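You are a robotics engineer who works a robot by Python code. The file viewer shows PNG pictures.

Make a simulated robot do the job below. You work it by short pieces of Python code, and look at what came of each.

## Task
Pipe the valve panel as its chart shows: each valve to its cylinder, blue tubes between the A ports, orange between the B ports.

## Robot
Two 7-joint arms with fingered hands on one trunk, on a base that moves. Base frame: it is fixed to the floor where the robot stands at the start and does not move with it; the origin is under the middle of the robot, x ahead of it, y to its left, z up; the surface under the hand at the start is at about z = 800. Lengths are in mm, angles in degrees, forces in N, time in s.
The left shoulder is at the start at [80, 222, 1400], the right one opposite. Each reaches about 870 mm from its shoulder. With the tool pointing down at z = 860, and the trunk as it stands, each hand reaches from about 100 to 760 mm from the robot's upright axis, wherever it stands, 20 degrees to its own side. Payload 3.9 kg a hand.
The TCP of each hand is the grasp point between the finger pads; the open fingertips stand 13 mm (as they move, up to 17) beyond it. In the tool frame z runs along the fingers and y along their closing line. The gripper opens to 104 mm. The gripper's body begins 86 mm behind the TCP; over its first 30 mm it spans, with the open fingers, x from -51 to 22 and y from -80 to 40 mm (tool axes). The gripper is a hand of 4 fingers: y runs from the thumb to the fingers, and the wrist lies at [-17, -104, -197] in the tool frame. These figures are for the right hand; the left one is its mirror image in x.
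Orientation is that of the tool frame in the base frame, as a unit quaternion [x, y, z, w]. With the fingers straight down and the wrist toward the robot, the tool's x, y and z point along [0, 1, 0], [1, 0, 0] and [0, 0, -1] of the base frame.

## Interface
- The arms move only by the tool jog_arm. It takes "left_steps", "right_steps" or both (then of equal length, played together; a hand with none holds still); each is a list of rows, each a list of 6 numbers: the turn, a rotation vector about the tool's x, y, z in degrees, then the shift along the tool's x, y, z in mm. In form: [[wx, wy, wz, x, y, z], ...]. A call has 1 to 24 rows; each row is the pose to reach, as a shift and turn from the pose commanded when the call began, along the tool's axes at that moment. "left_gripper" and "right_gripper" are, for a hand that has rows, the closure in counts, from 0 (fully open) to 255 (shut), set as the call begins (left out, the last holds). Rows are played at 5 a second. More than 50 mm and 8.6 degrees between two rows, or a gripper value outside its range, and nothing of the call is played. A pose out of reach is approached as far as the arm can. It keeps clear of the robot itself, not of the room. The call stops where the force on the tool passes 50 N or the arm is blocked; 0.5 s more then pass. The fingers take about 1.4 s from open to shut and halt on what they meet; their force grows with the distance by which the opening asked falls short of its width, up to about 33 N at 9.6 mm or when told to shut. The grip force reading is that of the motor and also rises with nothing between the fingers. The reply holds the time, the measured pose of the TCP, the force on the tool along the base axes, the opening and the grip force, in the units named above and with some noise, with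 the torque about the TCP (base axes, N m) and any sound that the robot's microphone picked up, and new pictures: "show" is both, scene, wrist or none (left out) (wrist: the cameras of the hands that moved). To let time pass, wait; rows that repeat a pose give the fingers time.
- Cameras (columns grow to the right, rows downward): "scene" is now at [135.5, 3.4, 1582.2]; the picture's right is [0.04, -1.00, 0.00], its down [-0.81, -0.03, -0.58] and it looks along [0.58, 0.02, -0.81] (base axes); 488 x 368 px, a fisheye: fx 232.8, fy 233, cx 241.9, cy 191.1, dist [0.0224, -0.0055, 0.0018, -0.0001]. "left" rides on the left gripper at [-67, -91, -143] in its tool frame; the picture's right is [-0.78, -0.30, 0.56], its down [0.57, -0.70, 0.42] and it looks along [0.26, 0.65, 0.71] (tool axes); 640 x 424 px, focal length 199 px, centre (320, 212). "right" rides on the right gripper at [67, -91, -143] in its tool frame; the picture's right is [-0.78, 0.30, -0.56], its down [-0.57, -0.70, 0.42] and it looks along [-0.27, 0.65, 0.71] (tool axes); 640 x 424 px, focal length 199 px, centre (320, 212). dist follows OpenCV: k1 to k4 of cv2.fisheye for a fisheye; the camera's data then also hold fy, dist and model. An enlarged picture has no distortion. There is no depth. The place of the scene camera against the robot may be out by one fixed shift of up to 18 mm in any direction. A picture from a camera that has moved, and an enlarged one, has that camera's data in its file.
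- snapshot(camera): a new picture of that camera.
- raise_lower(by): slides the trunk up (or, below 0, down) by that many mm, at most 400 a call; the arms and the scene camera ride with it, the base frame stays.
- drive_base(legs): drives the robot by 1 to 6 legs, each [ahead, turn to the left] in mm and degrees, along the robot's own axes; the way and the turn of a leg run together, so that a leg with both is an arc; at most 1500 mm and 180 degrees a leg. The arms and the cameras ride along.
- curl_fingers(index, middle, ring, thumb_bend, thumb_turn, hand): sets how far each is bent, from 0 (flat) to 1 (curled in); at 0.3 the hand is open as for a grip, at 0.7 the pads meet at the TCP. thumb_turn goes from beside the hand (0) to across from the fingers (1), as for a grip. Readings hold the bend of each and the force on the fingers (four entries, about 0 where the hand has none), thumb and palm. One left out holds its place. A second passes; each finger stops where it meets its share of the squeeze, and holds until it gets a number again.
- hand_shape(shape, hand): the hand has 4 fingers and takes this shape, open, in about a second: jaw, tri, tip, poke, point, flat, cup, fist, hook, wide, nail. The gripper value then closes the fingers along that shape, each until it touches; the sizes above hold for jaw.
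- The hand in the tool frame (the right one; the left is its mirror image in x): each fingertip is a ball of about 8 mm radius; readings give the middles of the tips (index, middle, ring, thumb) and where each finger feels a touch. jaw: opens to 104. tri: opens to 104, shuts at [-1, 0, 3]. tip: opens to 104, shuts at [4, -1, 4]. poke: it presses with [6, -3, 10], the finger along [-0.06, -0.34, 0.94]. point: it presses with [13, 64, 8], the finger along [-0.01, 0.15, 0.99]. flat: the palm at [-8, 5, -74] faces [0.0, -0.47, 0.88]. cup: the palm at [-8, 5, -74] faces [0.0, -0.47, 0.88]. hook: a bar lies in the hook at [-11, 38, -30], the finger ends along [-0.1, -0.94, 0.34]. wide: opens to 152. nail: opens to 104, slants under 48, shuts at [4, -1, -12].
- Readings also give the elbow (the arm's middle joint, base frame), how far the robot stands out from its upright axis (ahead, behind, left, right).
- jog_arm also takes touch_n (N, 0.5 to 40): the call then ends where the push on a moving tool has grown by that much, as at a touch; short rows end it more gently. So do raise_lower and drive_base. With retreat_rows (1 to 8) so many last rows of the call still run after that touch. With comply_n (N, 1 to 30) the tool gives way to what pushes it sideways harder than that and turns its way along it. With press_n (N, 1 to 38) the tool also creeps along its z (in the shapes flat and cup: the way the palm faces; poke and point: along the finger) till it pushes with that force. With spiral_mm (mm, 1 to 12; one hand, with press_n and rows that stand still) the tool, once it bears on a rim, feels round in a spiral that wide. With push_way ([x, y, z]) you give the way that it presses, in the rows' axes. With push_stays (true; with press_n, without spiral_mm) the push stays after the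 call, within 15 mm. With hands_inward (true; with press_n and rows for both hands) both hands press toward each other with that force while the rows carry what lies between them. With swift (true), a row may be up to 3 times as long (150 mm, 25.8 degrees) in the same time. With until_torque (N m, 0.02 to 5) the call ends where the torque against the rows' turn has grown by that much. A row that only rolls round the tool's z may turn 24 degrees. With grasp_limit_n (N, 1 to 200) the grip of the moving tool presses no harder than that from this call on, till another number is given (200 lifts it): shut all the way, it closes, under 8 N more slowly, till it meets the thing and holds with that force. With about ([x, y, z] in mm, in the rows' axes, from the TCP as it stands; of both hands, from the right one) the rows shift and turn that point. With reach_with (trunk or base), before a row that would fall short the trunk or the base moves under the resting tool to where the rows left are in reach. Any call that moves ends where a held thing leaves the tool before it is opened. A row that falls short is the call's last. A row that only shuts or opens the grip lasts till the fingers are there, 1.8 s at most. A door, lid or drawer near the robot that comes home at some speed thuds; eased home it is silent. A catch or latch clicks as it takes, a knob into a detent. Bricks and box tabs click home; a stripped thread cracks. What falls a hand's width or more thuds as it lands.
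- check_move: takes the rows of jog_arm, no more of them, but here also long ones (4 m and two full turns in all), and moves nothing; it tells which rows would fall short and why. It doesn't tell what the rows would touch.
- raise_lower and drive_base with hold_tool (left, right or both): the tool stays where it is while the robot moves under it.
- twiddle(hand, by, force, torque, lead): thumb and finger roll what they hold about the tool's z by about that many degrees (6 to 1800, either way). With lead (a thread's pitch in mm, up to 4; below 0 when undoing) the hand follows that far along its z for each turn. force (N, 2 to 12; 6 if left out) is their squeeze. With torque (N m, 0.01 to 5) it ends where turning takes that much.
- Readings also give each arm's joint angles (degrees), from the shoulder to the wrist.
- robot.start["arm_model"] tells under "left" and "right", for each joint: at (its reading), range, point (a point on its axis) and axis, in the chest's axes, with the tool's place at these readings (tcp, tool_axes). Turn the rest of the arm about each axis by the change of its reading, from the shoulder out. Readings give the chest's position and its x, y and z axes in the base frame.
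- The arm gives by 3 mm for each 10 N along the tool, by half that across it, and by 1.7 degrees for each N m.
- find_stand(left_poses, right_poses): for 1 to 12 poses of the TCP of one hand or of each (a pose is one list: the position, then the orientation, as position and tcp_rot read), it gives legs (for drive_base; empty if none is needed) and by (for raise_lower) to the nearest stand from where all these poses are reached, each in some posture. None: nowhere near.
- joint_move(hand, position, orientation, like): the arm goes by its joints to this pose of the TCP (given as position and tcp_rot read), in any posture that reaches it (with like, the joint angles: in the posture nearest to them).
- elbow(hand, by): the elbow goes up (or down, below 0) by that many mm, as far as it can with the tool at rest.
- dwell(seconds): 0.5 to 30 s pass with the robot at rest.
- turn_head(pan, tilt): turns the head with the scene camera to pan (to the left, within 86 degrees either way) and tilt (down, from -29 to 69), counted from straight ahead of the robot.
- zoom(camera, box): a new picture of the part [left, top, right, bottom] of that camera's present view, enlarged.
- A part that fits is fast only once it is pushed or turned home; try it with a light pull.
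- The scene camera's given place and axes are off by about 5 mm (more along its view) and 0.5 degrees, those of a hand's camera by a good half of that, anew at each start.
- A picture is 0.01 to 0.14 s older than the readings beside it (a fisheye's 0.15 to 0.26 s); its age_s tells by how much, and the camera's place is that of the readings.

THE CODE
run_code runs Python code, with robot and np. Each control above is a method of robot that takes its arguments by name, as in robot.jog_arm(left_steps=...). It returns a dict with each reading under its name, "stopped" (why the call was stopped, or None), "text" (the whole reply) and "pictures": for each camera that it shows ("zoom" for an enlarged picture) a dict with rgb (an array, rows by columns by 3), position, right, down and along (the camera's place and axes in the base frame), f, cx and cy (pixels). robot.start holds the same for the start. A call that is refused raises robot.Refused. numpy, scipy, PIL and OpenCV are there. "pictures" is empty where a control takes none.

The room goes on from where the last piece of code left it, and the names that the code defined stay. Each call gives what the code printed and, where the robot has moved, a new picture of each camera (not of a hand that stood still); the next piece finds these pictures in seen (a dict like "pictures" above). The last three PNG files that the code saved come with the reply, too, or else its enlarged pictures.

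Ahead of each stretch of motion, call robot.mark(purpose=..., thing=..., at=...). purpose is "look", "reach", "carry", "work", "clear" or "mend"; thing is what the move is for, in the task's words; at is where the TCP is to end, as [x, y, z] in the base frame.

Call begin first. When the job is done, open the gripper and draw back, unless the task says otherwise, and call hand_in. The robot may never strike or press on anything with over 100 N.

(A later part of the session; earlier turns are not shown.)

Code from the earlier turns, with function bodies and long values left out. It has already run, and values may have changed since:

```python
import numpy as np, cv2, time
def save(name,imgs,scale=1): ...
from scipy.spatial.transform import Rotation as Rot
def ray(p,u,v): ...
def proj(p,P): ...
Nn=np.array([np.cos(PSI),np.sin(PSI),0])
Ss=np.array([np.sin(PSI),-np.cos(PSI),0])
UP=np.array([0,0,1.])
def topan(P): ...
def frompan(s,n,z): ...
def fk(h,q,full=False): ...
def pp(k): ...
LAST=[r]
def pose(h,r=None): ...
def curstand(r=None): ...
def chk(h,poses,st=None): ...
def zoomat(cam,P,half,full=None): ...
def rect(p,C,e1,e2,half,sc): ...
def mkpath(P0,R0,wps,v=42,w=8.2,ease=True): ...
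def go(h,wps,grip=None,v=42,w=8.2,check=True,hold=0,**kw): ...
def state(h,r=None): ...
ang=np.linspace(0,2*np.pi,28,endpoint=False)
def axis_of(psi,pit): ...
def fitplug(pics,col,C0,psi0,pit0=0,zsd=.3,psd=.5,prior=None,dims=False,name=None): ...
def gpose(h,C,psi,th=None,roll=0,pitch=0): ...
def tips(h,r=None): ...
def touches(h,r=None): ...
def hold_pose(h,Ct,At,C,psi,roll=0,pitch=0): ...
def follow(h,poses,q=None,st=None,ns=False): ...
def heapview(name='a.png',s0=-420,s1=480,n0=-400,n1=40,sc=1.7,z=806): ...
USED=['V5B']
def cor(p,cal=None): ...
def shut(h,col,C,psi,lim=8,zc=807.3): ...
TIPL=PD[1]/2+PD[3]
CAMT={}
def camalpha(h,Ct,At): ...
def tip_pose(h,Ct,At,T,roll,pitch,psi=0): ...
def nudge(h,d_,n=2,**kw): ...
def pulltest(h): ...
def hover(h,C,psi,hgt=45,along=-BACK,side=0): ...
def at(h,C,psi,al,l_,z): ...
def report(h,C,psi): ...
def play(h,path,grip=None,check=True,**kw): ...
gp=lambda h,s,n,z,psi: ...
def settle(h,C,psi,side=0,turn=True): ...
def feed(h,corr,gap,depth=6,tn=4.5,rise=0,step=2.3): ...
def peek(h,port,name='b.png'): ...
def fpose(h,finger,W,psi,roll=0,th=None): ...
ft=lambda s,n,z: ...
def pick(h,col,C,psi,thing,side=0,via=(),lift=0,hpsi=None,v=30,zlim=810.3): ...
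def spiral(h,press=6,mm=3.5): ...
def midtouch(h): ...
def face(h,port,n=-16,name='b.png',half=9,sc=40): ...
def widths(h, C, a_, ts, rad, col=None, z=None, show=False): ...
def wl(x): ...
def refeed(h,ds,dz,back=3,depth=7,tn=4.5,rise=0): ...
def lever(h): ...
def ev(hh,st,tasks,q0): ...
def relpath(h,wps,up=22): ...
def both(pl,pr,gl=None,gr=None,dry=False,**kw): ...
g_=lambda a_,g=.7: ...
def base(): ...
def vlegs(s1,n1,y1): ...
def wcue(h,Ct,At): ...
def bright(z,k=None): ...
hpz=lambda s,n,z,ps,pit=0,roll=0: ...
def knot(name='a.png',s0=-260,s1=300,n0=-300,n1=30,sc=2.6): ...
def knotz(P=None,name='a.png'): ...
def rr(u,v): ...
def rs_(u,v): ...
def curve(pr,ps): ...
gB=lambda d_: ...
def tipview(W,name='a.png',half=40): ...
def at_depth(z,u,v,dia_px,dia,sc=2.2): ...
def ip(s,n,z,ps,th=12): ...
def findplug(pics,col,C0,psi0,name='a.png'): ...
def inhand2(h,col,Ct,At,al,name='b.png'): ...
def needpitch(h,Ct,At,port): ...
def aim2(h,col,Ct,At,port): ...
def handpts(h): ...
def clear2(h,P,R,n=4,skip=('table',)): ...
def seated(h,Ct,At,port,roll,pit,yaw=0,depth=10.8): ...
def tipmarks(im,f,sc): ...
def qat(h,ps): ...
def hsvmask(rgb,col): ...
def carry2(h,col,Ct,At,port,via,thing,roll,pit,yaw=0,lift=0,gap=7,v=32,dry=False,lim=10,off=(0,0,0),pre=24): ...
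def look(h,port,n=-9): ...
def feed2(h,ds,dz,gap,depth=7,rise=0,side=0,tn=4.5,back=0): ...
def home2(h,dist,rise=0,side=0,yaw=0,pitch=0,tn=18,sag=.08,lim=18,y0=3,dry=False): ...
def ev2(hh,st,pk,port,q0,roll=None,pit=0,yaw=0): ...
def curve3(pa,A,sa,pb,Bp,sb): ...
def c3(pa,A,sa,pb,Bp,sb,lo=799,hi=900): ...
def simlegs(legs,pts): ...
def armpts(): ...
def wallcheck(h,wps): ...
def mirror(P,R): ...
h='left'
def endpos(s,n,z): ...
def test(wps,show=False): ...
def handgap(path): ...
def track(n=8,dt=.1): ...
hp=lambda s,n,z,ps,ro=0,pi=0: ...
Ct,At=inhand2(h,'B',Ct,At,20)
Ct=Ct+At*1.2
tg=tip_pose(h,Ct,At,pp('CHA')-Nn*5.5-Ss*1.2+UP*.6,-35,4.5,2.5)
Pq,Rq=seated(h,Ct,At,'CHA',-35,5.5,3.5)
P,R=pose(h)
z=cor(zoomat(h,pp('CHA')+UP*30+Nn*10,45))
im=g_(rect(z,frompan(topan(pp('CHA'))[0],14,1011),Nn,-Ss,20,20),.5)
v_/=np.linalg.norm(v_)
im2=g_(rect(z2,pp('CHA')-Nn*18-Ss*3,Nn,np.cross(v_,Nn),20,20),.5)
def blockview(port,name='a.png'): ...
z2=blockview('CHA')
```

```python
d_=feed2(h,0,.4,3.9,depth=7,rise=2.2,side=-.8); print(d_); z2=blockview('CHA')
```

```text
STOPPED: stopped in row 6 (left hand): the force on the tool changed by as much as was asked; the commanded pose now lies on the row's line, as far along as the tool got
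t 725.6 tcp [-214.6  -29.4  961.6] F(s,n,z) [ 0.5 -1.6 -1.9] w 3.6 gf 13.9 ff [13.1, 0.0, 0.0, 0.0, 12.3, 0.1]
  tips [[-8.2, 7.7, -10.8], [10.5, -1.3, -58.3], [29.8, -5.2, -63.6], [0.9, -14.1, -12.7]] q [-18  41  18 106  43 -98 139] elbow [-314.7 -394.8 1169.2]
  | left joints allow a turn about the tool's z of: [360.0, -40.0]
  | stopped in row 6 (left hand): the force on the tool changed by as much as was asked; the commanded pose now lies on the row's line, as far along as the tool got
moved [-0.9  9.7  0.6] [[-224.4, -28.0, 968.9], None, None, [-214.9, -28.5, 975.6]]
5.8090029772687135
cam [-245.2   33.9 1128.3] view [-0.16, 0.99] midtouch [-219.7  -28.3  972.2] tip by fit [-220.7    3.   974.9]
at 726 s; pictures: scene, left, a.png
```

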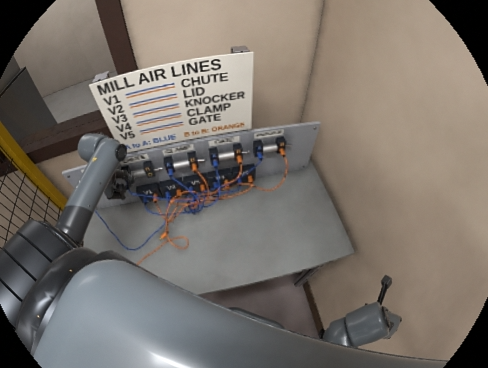

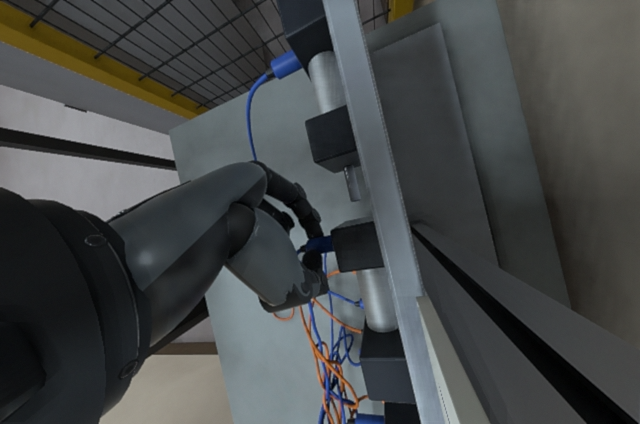

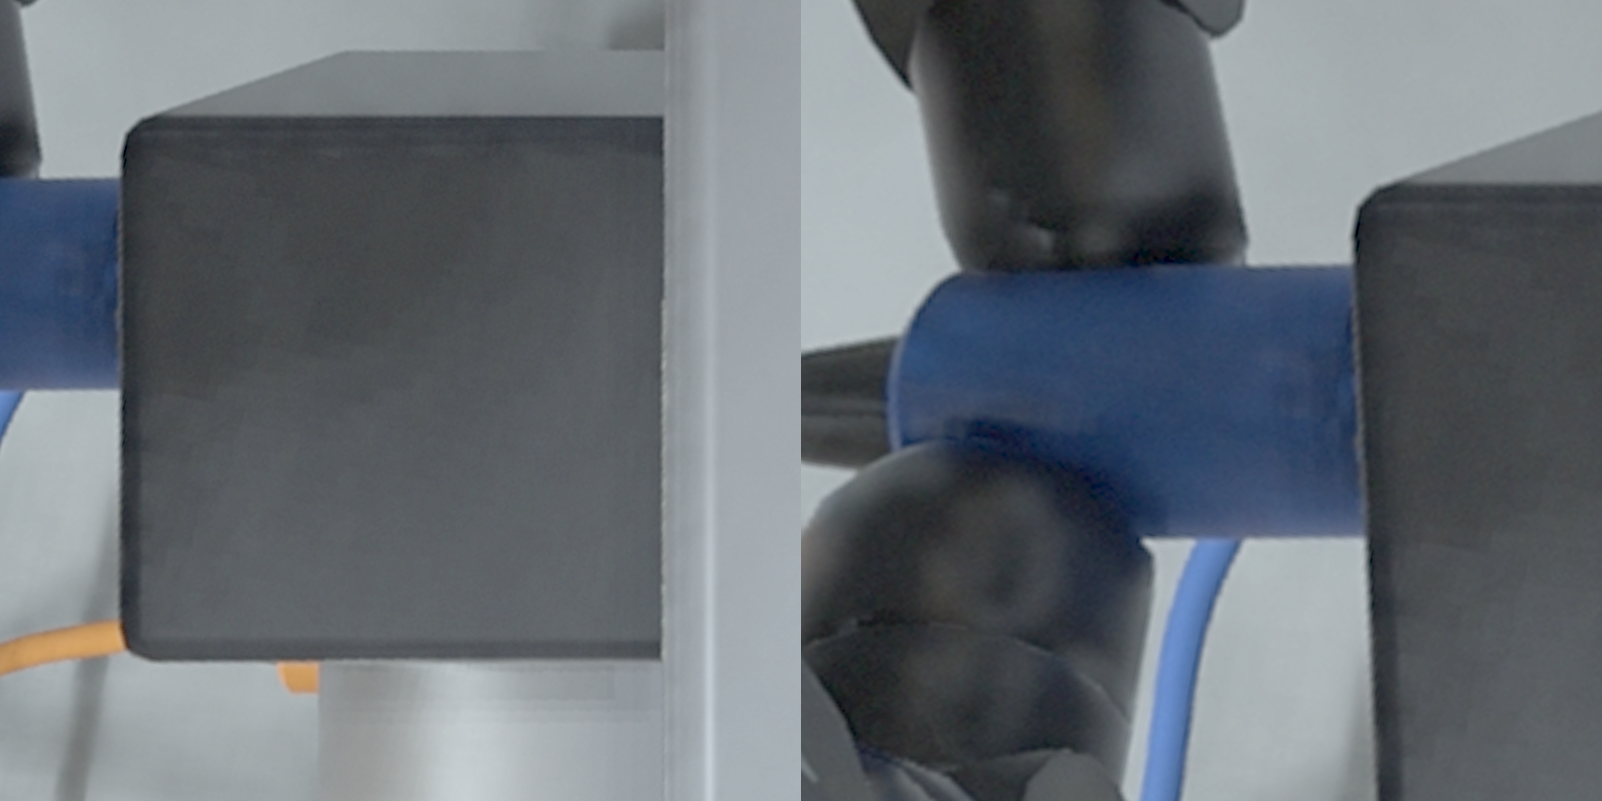

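```python
ok=home2(h,16.5,rise=1.0,side=0,yaw=3.5,pitch=1.5,tn=15); print(ok); z2=blockview('CHA')
```

```text
ok end clear [(4.8, 'thip', 'CHAbar'), (6.0, 'thip', 'CHA'), (6.9, 'thmid', 'CHA')]
t 728.0 tcp [-214.9  -18.2  964.4] F(s,n,z) [  1.5 -12.6  -3.4] w 4.2 gf 18.2 ff [18.2, 0.0, 0.0, 0.0, 17.0, 0.0]
  tips [[-8.2, 7.7, -10.8], [10.5, -1.3, -58.3], [29.8, -5.2, -63.6], [2.7, -12.1, -13.7]] q [-16  40  18 104  42 -98 142] elbow [-312.3 -384.4 1169. ]
  | left joints allow a turn about the tool's z of: [360.0, -40.0]
  | heard: snap
moved [-0.3 11.1  2.8] turn [ 1.1 -0.   3.5] [[-226.5, -16.6, 971.4], None, None, [-216.0, -19.2, 979.0]]
F [  1.5 -12.6  -3.4] T [0.09, -0.02, 0.11] acts at (ds,dz) from tcp -9.0 7.0
True
cam [-249.4   40.3 1131.3] view [-0.19, 0.98] midtouch [-221.2  -17.9  975.2] tip by fit [-223.    13.4  978.4]
at 728 s; pictures: scene, left, a.png
```

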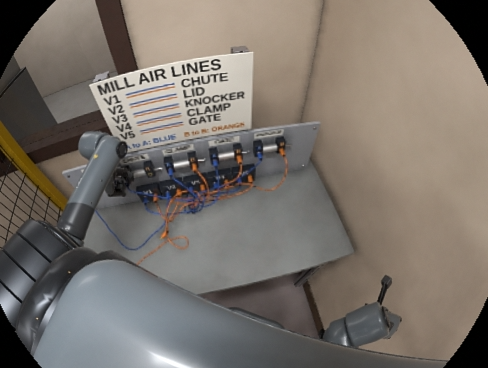

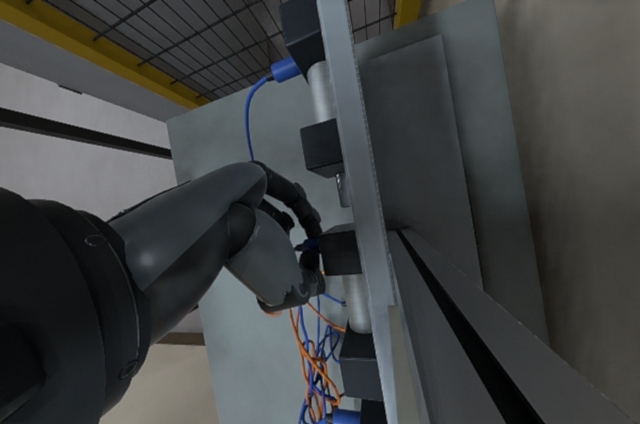

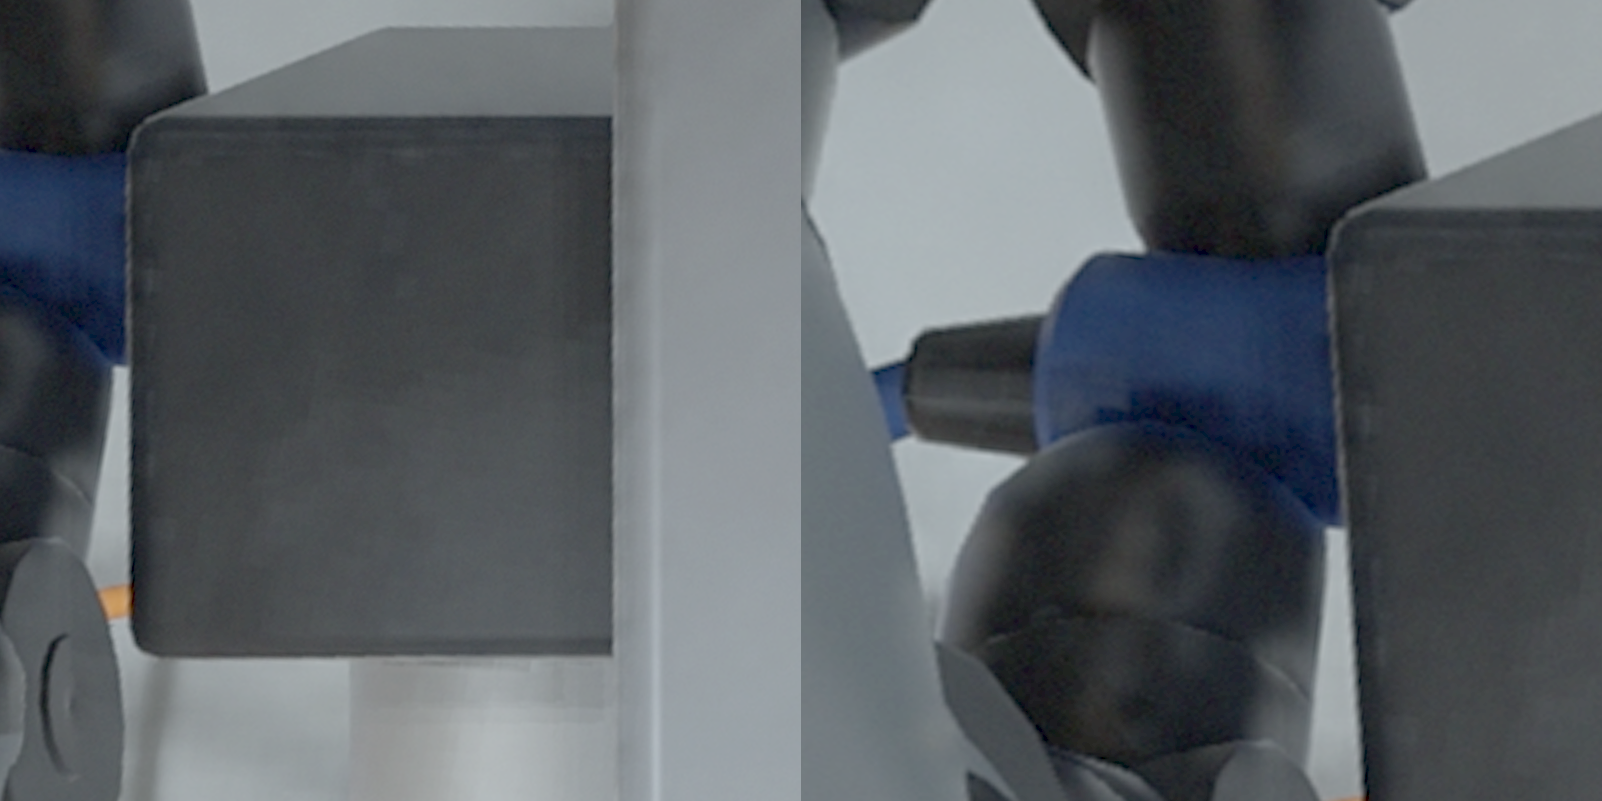

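```python
ok=pulltest(h); F=np.array(LAST[0][h+'_ft_force'])
if ok and F@Nn<1.2:
    nudge(h,(0,-2.2,0),n=1)
if ok: USED.append('CHA')
heapview('a.png',s0=-400,s1=200,n0=-380,n1=40,sc=2.4)
```

```text
pull: F [-0.4 -0.  -0.9] moved [ 1.2 -1.1 -0.5] []
t 729.7 tcp [-214.7  -22.1  964.3] F(s,n,z) [ 0.5  3.  -0.8] w 4.9 gf 13.9 ff [10.7, 0.1, 0.0, 0.0, 11.2, 0.1]
  tips [[-8.2, 7.7, -10.8], [10.5, -1.3, -58.3], [30.4, -4.7, -64.6], [-0.3, -15.5, -13.5]] q [-18  40  18 106  42 -98 142] elbow [-310.4 -393.9 1166.3]
  | left joints allow a turn about the tool's z of: [360.0, -40.0]
moved [-0.9 -2.8  0.4] [[-226.4, -21.0, 973.0], None, None, [-215.4, -19.9, 978.8]]
at 730 s; pictures: scene, a.png
```

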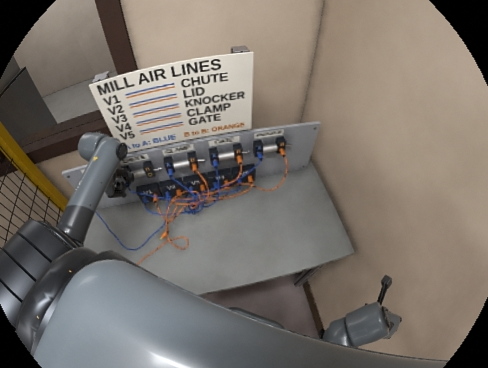

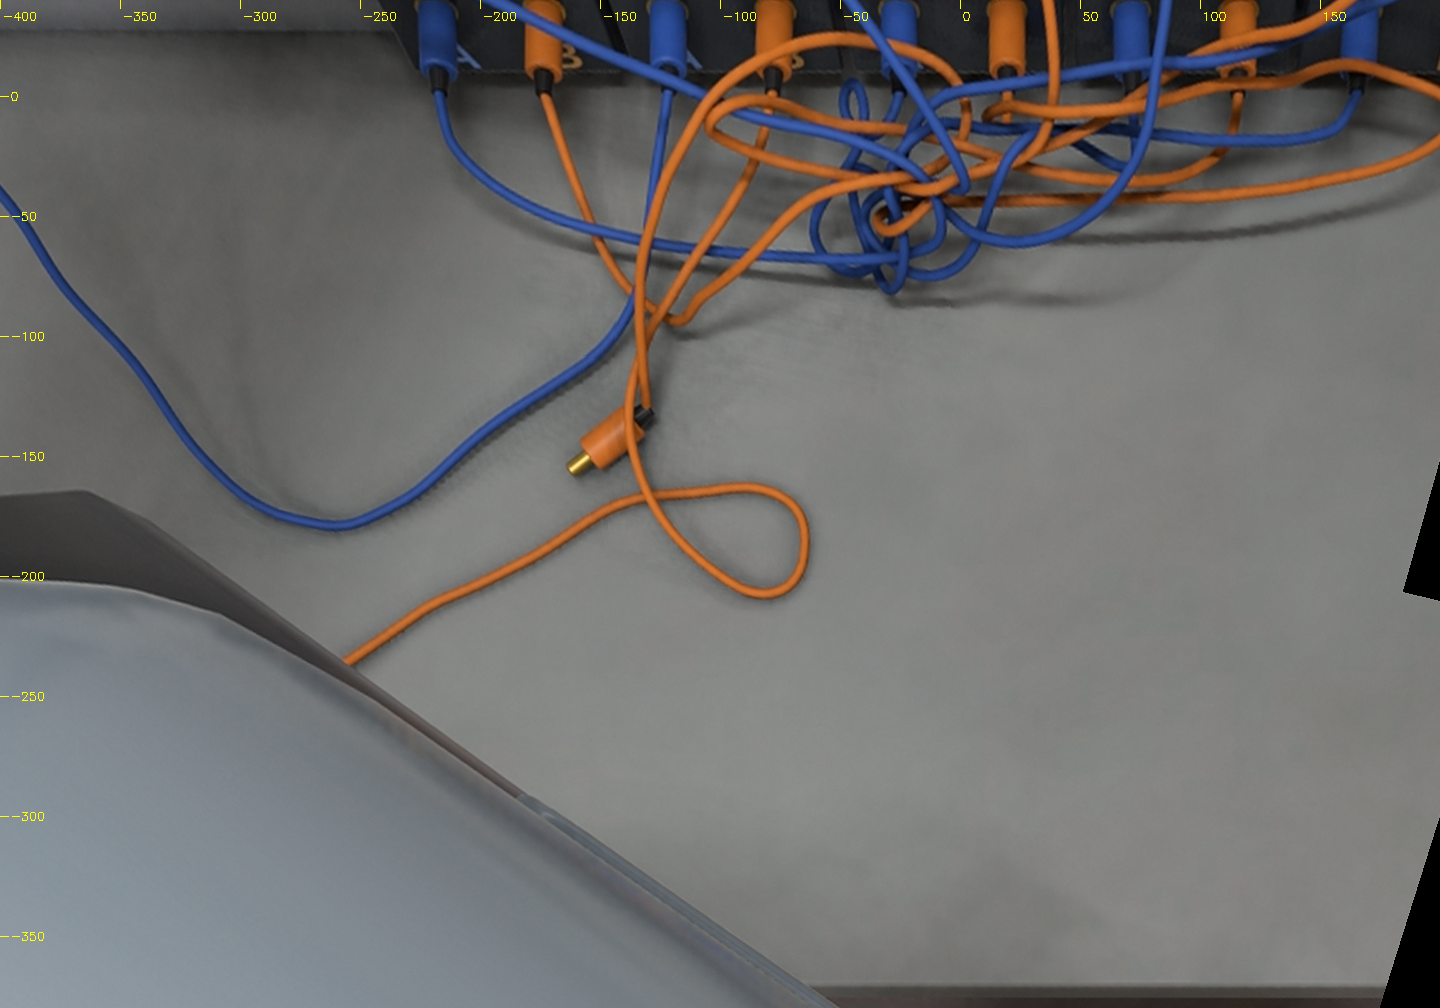

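```python
TH=21
P,R=pose(h); C2=frompan(-293,-266,807); ps2=-240
rel=[(P+UP*10-Nn*13,R),(P+UP*24-Nn*50,R)]
for via in ([gpose(h,frompan(-245,-150,985),-25,roll=-20),gpose(h,frompan(-275,-215,940),-110),gpose(h,frompan(-300,-250,900),-190)],):
    wps=rel+via+[hover(h,C2,ps2,50),gpose(h,C2,ps2)]
    print(test(wps,True))
    back=[gpose(h,C2+UP*20,ps2),gpose(h,frompan(-380,-230,900),-180),gpose(h,frompan(-480,-140,1020),-90,roll=-5),gpose(h,frompan(-380,-110,1000),-25,roll=-20),gpose(h,pp('LIB')-Nn*50,0,roll=-28,pitch=2),gpose(h,pp('LIB')-Nn*8,4,roll=-28,pitch=2)]
    path=mkpath(P,R,wps+back); print(len(path),chk(h,path[::-1][::int(np.ceil(len(path)/24))][::-1])[:300])
```

```text
[-220.  -34.  990.] [-22  40  20 112  43 -99 144] 0.0
[-224.  -97.  998.] [-36  37  19 126  37 -95 140] 0.0
[-238. -137.  988.] [-46  29  16 132  21 -86 125] 0.0
[-245. -158.  980.] [-51  21  16 133  14 -75 106] 0.0
[-250. -175.  972.] [-55  14  19 133  16 -63  84] 0.0
[-255. -189.  963.] [-57  12  21 131  24 -53  61] 0.0
[-259. -201.  955.] [-59  12  24 129  38 -47  38] 0.0
[-265. -212.  946.] [-58  13  28 126  54 -47  11] 0.0
[-271. -224.  937.] [-55  12  34 122  69 -55 -15] 0.0
[-280. -235.  930.] [-49  14  39 116  76 -68 -33] 0.0
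[-288. -245.  922.] [-45  17  40 110  80 -78 -47] 0.0
[-296. -253.  914.] [-43  23  38 105  82 -85 -60] 0.0
[-302. -257.  906.] [-42  31  33 100  84 -89 -70] 0.0
[-304. -256.  896.] [-40  39  25  97  86 -90 -80] 0.0
[-305. -253.  886.] [-38  47  15  96  88 -90 -90] 0.0
[-306. -249.  871.] [-34  56   3  94  88 -88 -99] 0.0
[-302. -260.  826.] [ -28   58  -11   90   86  -82 -105] 0.0
(34, 6.885431605917361, 'ok')
65 ok
at 730 s; pictures: scene
```

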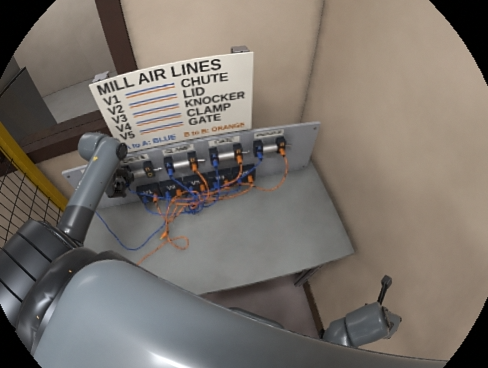

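```python
def armclear(wps):
    path=mkpath(*pose(h),wps); st=curstand(); res_=follow(h,path,ns=True)
    el=np.array([[topan(st[0]+st[1]@p) for p in fk(h,q,True)[2][[3,5]]] for q,_ in res_])
    print('elbow s',el[:,0,0].min().round(),el[:,0,0].max().round(),'n max',el[:,0,1].max().round(),'z min',el[:,0,2].min().round(),'| wrist n max',el[:,1,1].max().round(),'z min',el[:,1,2].min().round())
w2=via+[hover(h,C2,ps2,50)]
armclear(rel+w2); print(min(clear2(h,*p,n=1)[0] for p in mkpath(*rel[-1],w2)))
robot.mark(purpose='clear',thing='blue plug in CHUTE A',at=rel[-1][0].tolist())
pa=[(P+UP*2-Nn*1,R)]+mkpath(P,R,rel,v=14,ease=False)
r=play(h,pa,grip=204,check=False)
robot.mark(purpose='reach',thing='orange tube from V2 B (plug for LID B)',at=gpose(h,C2,ps2)[0].tolist())
r=go(h,w2,grip=204,v=40); state(h)
C,psi=findplug([zoomat(h,C2,45)],'O',C2,ps2,name='b.png'); report(h,C,psi)
```

```text
elbow s -377.0 -291.0 n max -386.0 z min 1170.0 | wrist n max -71.0 z min 1029.0
(54.6, 'ixdip', 'CHA')
t 738.9 tcp [-297.4 -243.   844.8] F(s,n,z) [ 0.7 -0.5 -0.4] w 21.4 gf 0.1 ff [0.0, 0.0, 0.0, 0.1, 0.1, 0.1]
  tips [[-9.3, 16.8, -11.7], [11.2, -4.3, -46.1], [30.2, -6.7, -53.2], [-0.4, -19.2, -12.5]] q [ -30   55   -2   93   83  -89 -105] elbow [-368.1 -399.7 1230.2]
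  | left joints allow a turn about the tool's z of: [110.0, -130.0]
plug [-292.8 -261.6  806.9] -235.4 11.0
tips z [857.8 858. ] lat [  0.3 -36.7] along [-5.6 -7.3] None [0.0, 0.0, 0.0, 0.1, 0.1, 0.1]
at 739 s; pictures: scene, left, b.png
```

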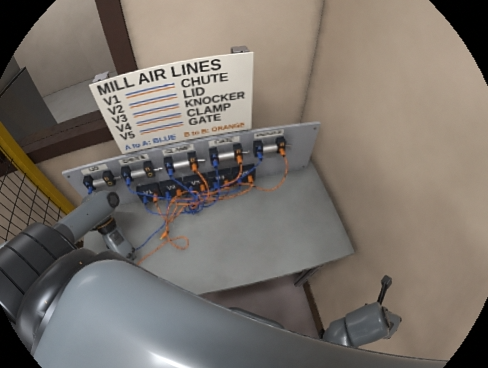

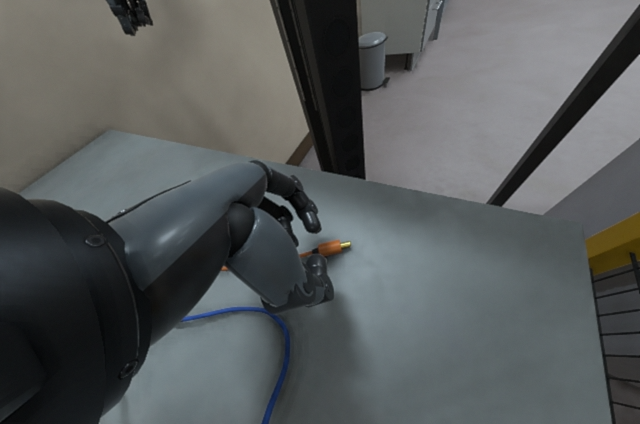

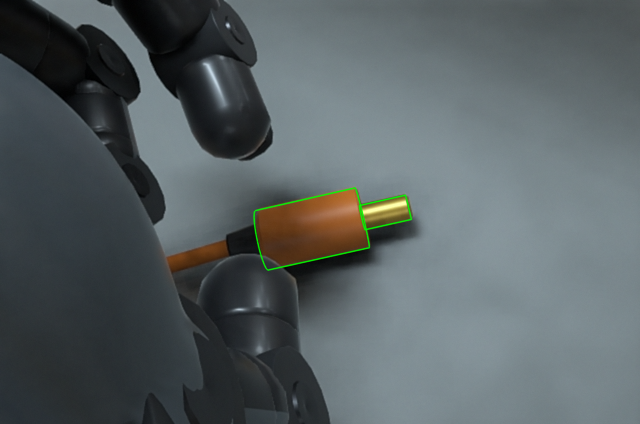

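```python
TH=22
r=go(h,[at(h,C,psi,-5,-2,824)],grip=204,v=18)
C,psi=findplug([zoomat(h,C,40)],'O',C,psi,name='a.png'); report(h,C,psi)
z_=settle(h,C+axis_of(psi,0)*1.0,psi,side=0)
print(z_)
if z_<810.6:
    Ct,At,C,psi=shut(h,'O',C,psi)
    print('pinch at',(midtouch(h)-C)@axis_of(psi,0))
```

```text
plug [-297.6 -255.4  807. ] -215.6 47.8
tips z [820.4 820.6] lat [26.3 -9.1] along [ 6.2 -4.8] None [0.1, 0.1, 0.0, 0.1, 0.0, 0.0]
STOPPED: stopped in row 8 (left hand): the force on the tool changed by as much as was asked; the commanded pose now lies on the row's line, as far along as the tool got
tips z [808.4 809. ] lat [ 19.1 -17.8] along [-7.  -6.4] [None, None, None, [-303.0, -240.1, 799.4]] [0.1, 0.1, 0.0, 0.0, 0.6, 0.0]
808.728631333372
t 744.0 tcp [-293.3 -250.4  794.6] F(s,n,z) [-0.8  0.3  3.3] w 9.7 gf 8.1 ff [6.6, 0.0, 0.0, 0.0, 9.7, 0.1]
  tips [[-8.6, 9.0, -13.6], [11.5, -3.9, -54.4], [30.0, -5.9, -61.7], [-0.4, -15.5, -14.6]] q [-27  48   1  80  86 -82 -97] elbow [-351.  -412.  1201.7]
  | left joints allow a turn about the tool's z of: [110.0, -130.0]
[[-288.8, -252.8, 808.4], None, None, [-300.2, -245.3, 804.9]]
plug [-298.6 -254.7  807.2] -225.3 118.7
[-10.   -4.5  -9.3] [-0.829, -0.426, 0.364]
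pinch at -6.905087227858408
at 744 s; pictures: scene, left, a.png, b.png
```

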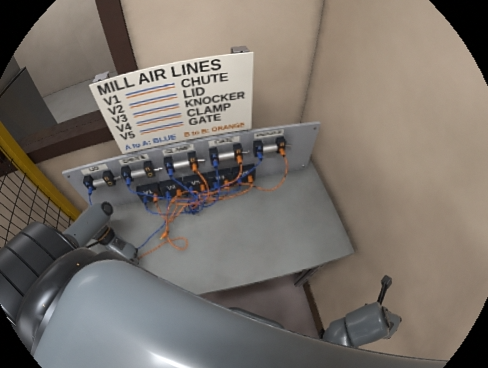

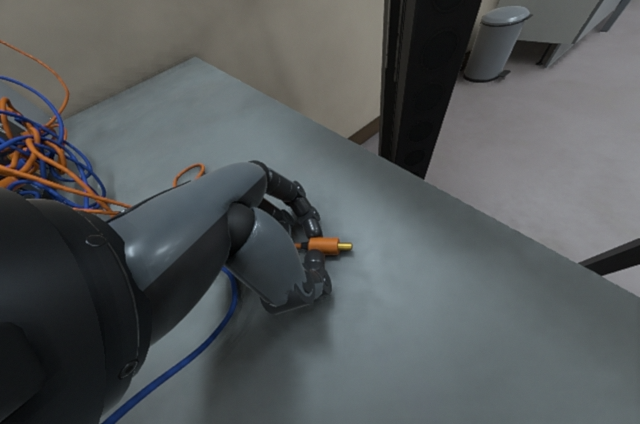

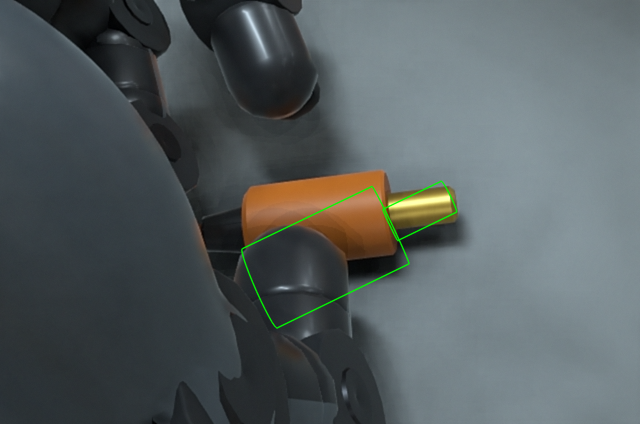

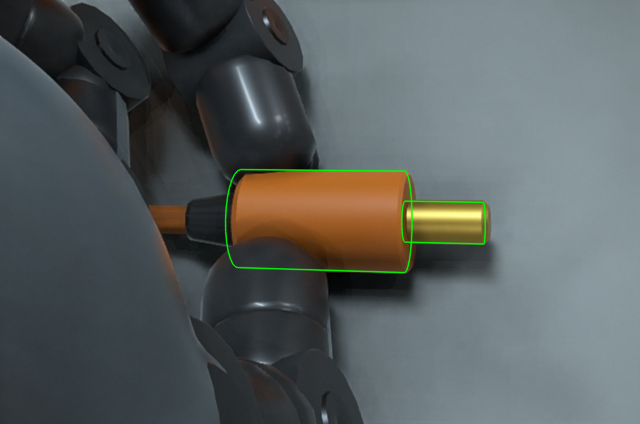

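```python
Ct=Ct+At*.7
hp=lambda s,n,z,ps,ro=0,pi=0: hold_pose(h,Ct,At,frompan(s,n,z),ps,ro,pi)
P,R=pose(h)
w1=[(P+UP*18,R),hp(-390,-222,900,-180),hp(-475,-145,1030,-105,-4)]
w2=[hp(-400,-115,1010,-40,-16,1),hp(-305,-90,980,-4,-26,2),tip_pose(h,Ct,At,pp('LIB')-Nn*22+UP*.8,-27,2,0),tip_pose(h,Ct,At,pp('LIB')-Nn*7+UP*.8,-27,2,0)]
t_=test(w1+w2); print(t_,min(clear2(h,*p,n=1)[0] for p in mkpath(P,R,w1+w2))); armclear(w1+w2)
if t_[2]=='ok':
    robot.mark(purpose='carry',thing='orange tube from V2 B to LID B',at=w2[-1][0].tolist())
    r=go(h,w1,grip=255,v=30,grasp_limit_n=12); state(h)
    heapview('a.png',s0=-400,s1=100,n0=-300,n1=40,sc=2.8)
```

```text
(31, 12.483733761250306, 'ok') (21.6, 'thip', 'LIB')
elbow s -387.0 -172.0 n max -410.0 z min 1093.0 | wrist n max -86.0 z min 1000.0
t 747.8 tcp [-481.7 -145.9 1017.1] F(s,n,z) [ 0.3 -0.6  0.2] w 7.1 gf 4.8 ff [5.0, 0.0, 0.0, 0.0, 4.7, 0.1]
  tips [[-8.0, 9.1, -11.8], [10.9, -1.7, -56.7], [29.9, -4.6, -64.1], [-0.6, -14.5, -13.5]] q [-53  35  54  96  84 -61  -3] elbow [-379.2 -542.9 1252.7]
  | left joints allow a turn about the tool's z of: [80.0, -170.0]
at 748 s; pictures: scene, left, a.png
```

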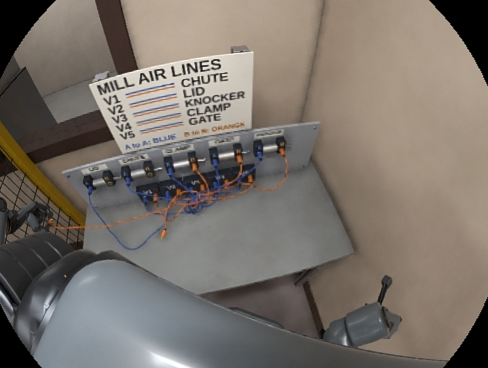

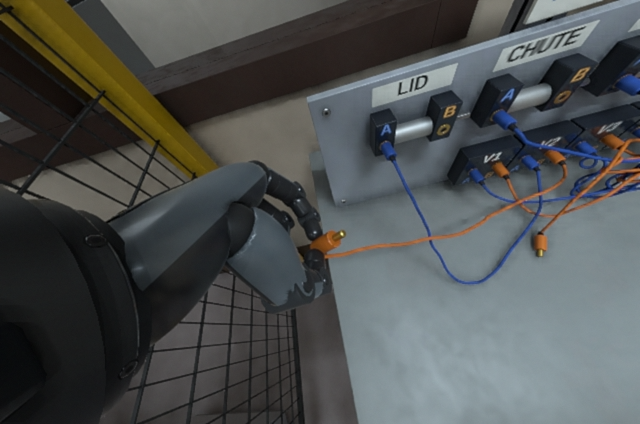

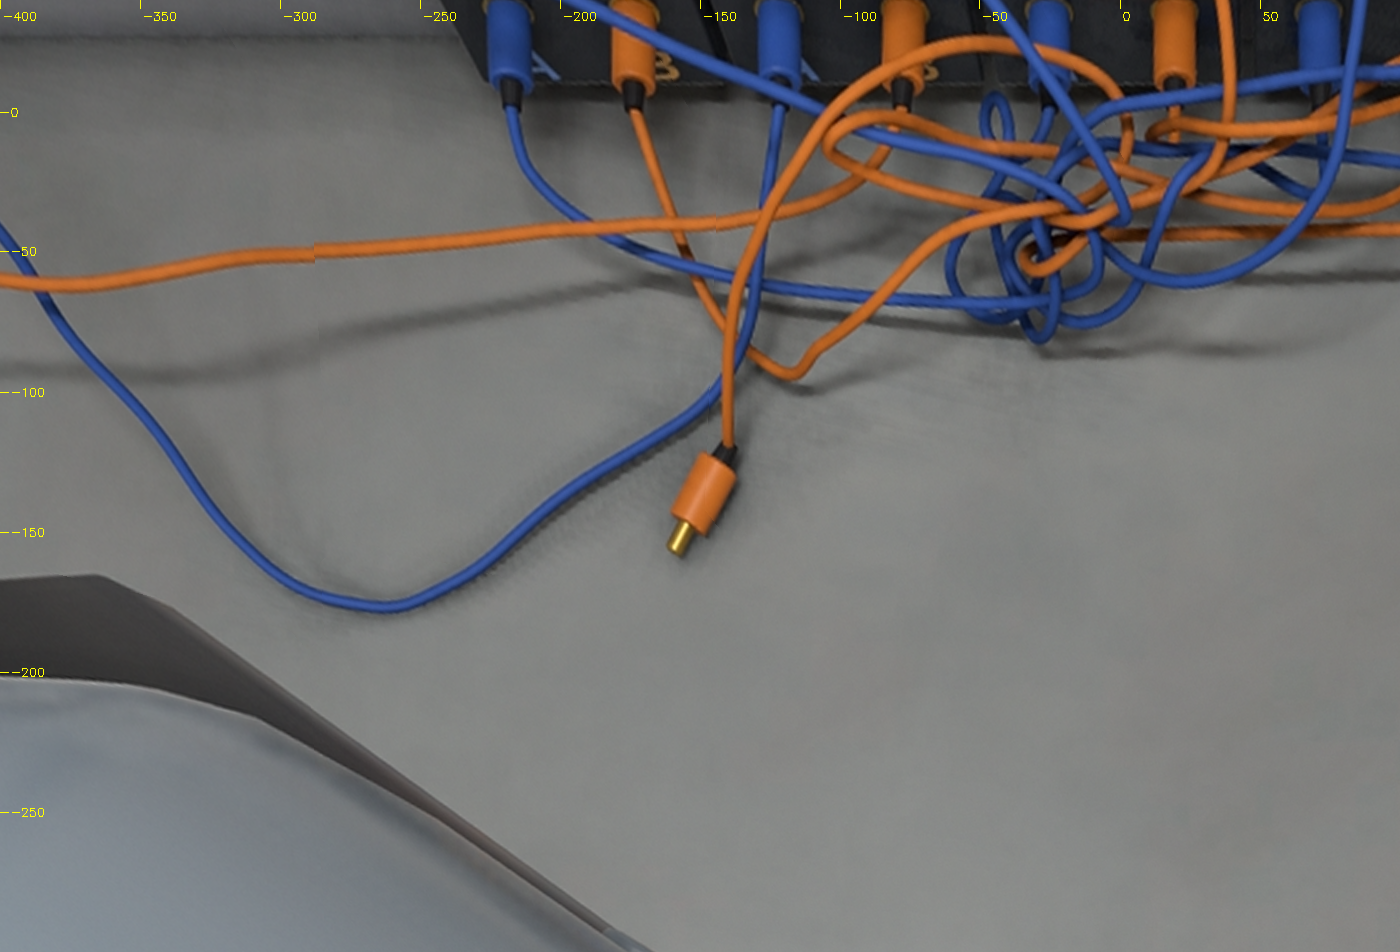

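```python
P,R=pose(h); z=zoomat(h,P+R@Ct,36); z2=zoomat('scene',P+R@Ct,22); save('a.png',[g_(z['rgb']),g_(z2['rgb'])],1.4); print(touches(h),topan(P+R@Ct),camalpha(h,Ct,At))
for al in(35,45):
    try: inhand2(h,'O',Ct,At,al,name='b%d.png'%al)
    except Exception as e: print(e)
```

```text
[[-479.5, -141.0, 1025.8], None, None, [-480.1, -153.4, 1028.1]] [-474.5 -147.7 1029.8] 8.086437921882364
C [-468.8 -150.4 1033. ] psi -129.7 pit 21.1 cost 203.4 tip [-452.5 -163.9 1041.2] pinch at -12.0
C [-467.7 -152.6 1037. ] psi -133.5 pit 30.4 cost 206.5 tip [-453.5 -166.1 1048.5] pinch at -15.9
at 748 s; pictures: a.png, b35.png, b45.png
```

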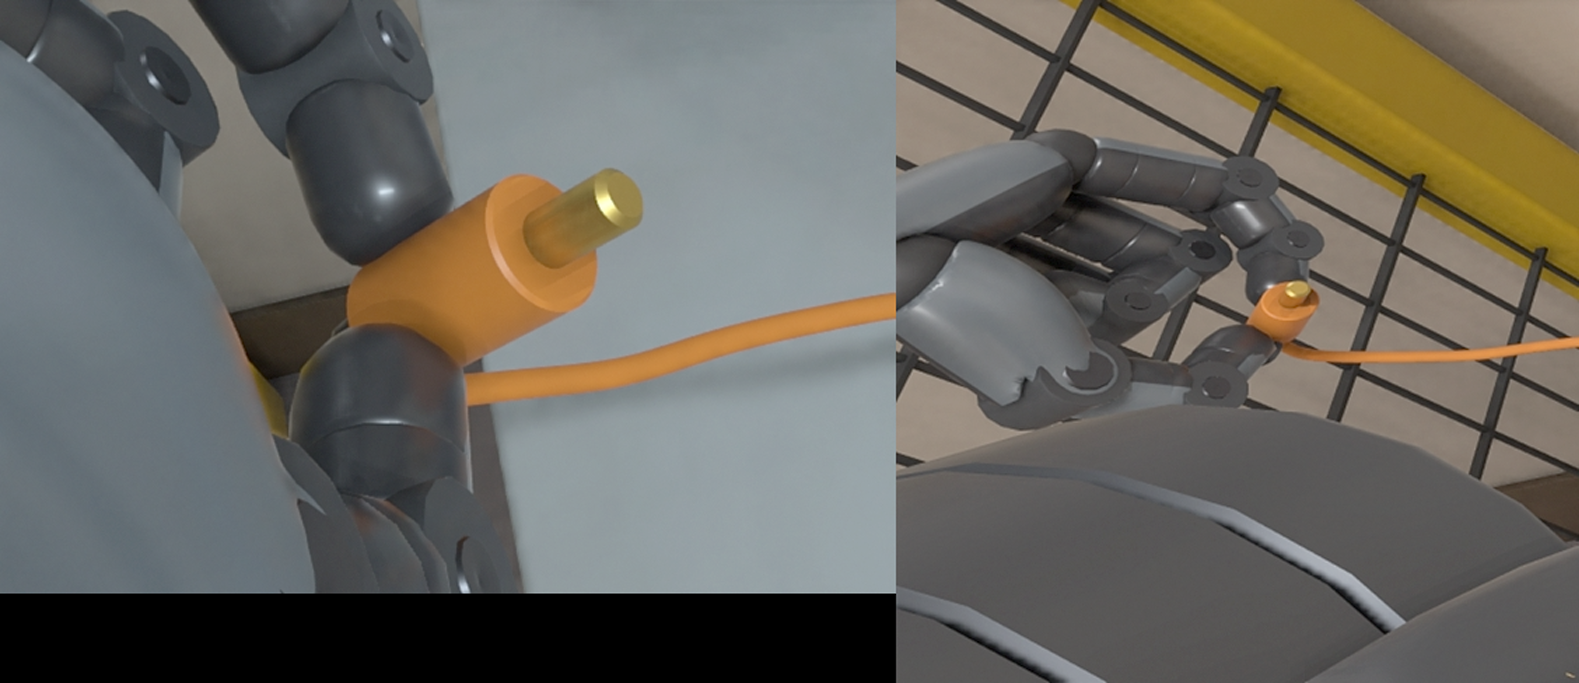

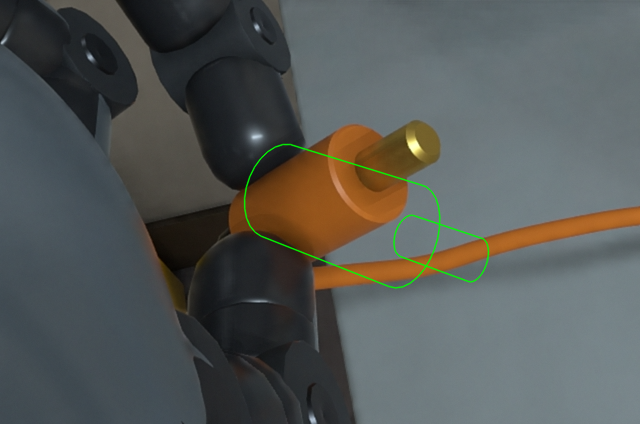

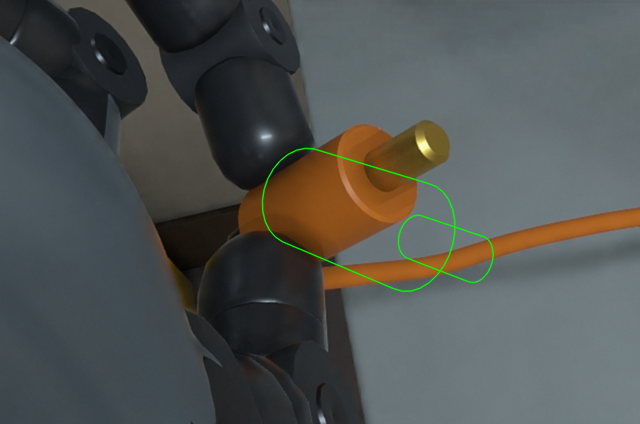

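```python
P,R=pose(h); zc=cor(z); z2c=cor(z2)
def tri(p1,uv1,p2,uv2):
    o1,d1=ray(p1,*uv1); o2,d2=ray(p2,*uv2); t=np.linalg.lstsq(np.c_[d1,-d2],o2-o1,rcond=None)[0]; A_=o1+d1*t[0]; B_=o2+d2*t[1]; return A_,np.linalg.norm(A_-B_)
T_,e_=tri(zc,(618/1.4,198/1.4),z2c,((1298-896)/1.4,289/1.4)); F_,e2=tri(zc,(543/1.4,243/1.4),z2c,((1289-896)/1.4,299/1.4))
print(topan(T_),e_,topan(F_),e2,np.linalg.norm(T_-F_),topan(midtouch(h)))
mid=midtouch(h); tl=tips(h)[0]-tips(h)[3]; tl/=np.linalg.norm(tl); a0=R@At
best=[]
for ang_ in (30,37,44):
    for sg in(1,-1):
        a_=Rot.from_rotvec(tl*np.radians(ang_*sg)).apply(a0)
        if a_[2]<0: continue
        ps_=np.degrees(np.arctan2(-a_@Ss,a_@Nn)); pi_=np.degrees(np.arcsin(a_[2])); C0=mid+a_*7
        vv=(zc['position']-mid)/np.linalg.norm(zc['position']-mid)
        def prior(C,a_):
            d_=mid-C; d_=d_-a_*(d_@a_); return [(d_@vv)/.7]
        x=fitplug([z],'O',C0,ps_,pi_,zsd=50,psd=50,prior=prior); best.append(x); print(ang_,round(ps_),round(pi_),'->',topan(x[0]),np.round(x[1:],1))
x=min(best,key=lambda x:x[3]); x=fitplug([z],'O',x[0],x[1],x[2],zsd=50,psd=50,prior=prior,name='b.png'); a_=axis_of(x[1],x[2])
print('tip',topan(x[0]+a_*TIPL),'pinch at',(mid-x[0])@a_); Ct1,At1=R.T@(x[0]-P),R.T@a_; print(camalpha(h,Ct1,At1),np.degrees(np.arccos(At1@At)))
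```

```text
[-455.3 -149.  1046.4] 0.8800249163533668 [-463.2 -148.9 1040.2] 1.724008867200958 10.12517547446707 [-479.8 -147.2 1026.9]
30 -103 30 -> [-458.4 -200.2 1141.6] [-140.    66.    96.9]
37 -103 37 -> [-465.  -182.5 1114.7] [-140.6   62.6  124.5]
44 -103 44 -> [-465.  -182.6 1114.8] [-140.6   62.6  124.3]
Traceback (most recent call last):
  File "code354", line 17, in <module>
    x=min(best,key=lambda x:x[3]); x=fitplug([z],'O',x[0],x[1],x[2],zsd=50,psd=50,prior=prior,name='b.png'); a_=axis_of(x[1],x[2])
                                     ~~~~~~~^^^^^^^^^^^^^^^^^^^^^^^^^^^^^^^^^^^^^^^^^^^^^^^^^^^^^^^^^^^^^^^
  File "code18", line 89, in fitplug
    assert D,'plug not seen'
           ^
AssertionError: plug not seen
at 748 s; pictures: none, as the robot has not moved
```

```python
P,R=pose(h); a_=axis_of(-93,38.3); piv=T_-a_*31.3; C1=T_-a_*TIPL
Ct1,At1=R.T@(C1-P),R.T@a_; Pv=R.T@(piv-P)
At2=R.T@axis_of(-93,0); Ct2=Pv+At2*8.6; print(Ct1,At1.round(2),Ct2,At2.round(2),camalpha(h,Ct1,At1),camalpha(h,Ct2,At2))
Ct,At=Ct2,At2
def pinch_pose(s,n,z,ps=1.5,ro=-26,pi=0):
    R_=hold_pose(h,Ct,At,frompan(s,n,z),ps,ro,pi)[1]; return frompan(s,n,z)-R_@Pv,R_
w2=[pinch_pose(-405,-128,1000,-40,-14),pinch_pose(-305,-90,945,-4,-24),pinch_pose(-287,-48,932),pinch_pose(-287,-20,932)]
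for p_,R_ in w2[-1:]+[pinch_pose(-288,-24.5,955.5)]: print('tip tilted',topan(p_+R_@(Ct1+At1*TIPL)),'righted',topan(p_+R_@(Ct+At*TIPL)),clear2(h,p_,R_,3))
t_=test(w2+[pinch_pose(-288,-24.5,955.5),tip_pose(h,Ct,At,pp('LIB')+Nn*12,-26,3,5)]); print(t_)
if t_[2]=='ok':
    robot.mark(purpose='carry',thing='orange tube from V2 B to LID B',at=w2[-1][0].tolist())
    r=go(h,w2[:-1],grip=255,v=30,grasp_limit_n=12); state(h)
    P,R=pose(h); z=zoomat(h,pp('LIB')-Nn*20-UP*30,45); im=z['rgb'].copy(); zc=cor(z)
    for W in (P+R@(Ct1+At1*TIPL),): cv2.circle(im,tuple(int(x) for x in proj(zc,W)),6,(0,255,0),1)
    s0=topan(pp('LIB'))[0]
    cv2.polylines(im,[np.round(proj(zc,np.array([frompan(s0-14,0,958),frompan(s0+14,0,958),frompan(s0+14,0,1011),frompan(s0-14,0,1011)]))*16).astype(np.int32)],True,(255,0,255),1,cv2.LINE_AA,4)
    cv2.polylines(im,[np.round(proj(zc,np.array([pp('LIB')+8*(np.cos(t)*Ss+np.sin(t)*UP) for t in ang]))*16).astype(np.int32)],True,(0,255,0),1,cv2.LINE_AA,4)
    save('a.png',[g_(im)],2)
```

```text
[-12.6  -5.8 -10.9] [-0.9 -0.3 -0.3] [-12.5  -5.5  -5.3] [-0.9 -0.2  0.4] 38.72840867910349 2.423183176032745
tip tilted [-295.     4.4  949.9] righted [-287.8   11.3  932. ] [(13.6, 'ixmcp', 'LIA'), (14.3, 'thb', 'LIB'), (14.5, 'thip', 'LIB')]
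tip tilted [-296.    -0.1  973.4] righted [-288.8    6.8  955.5] [(15.5, 'ixmcp', 'LIA'), (17.2, 'thip', 'LIB'), (19.4, 'thmid', 'LIB')]
(15, 17.272676823324417, 'ok')
t 751.5 tcp [-287.2  -48.5  921.7] F(s,n,z) [ 0.8  0.6 -0.1] w 6.0 gf 5.2 ff [5.6, 0.0, 0.0, 0.0, 5.2, 0.0]
  tips [[-8.4, 8.0, -11.9], [10.7, -1.9, -55.7], [29.9, -4.6, -64.1], [1.0, -14.1, -12.6]] q [-16  14  31 104   8 -90 119] elbow [-226.3 -453.9 1110.3]
  | left joints allow a turn about the tool's z of: [360.0, -70.0]
at 752 s; pictures: scene, left, a.png
```

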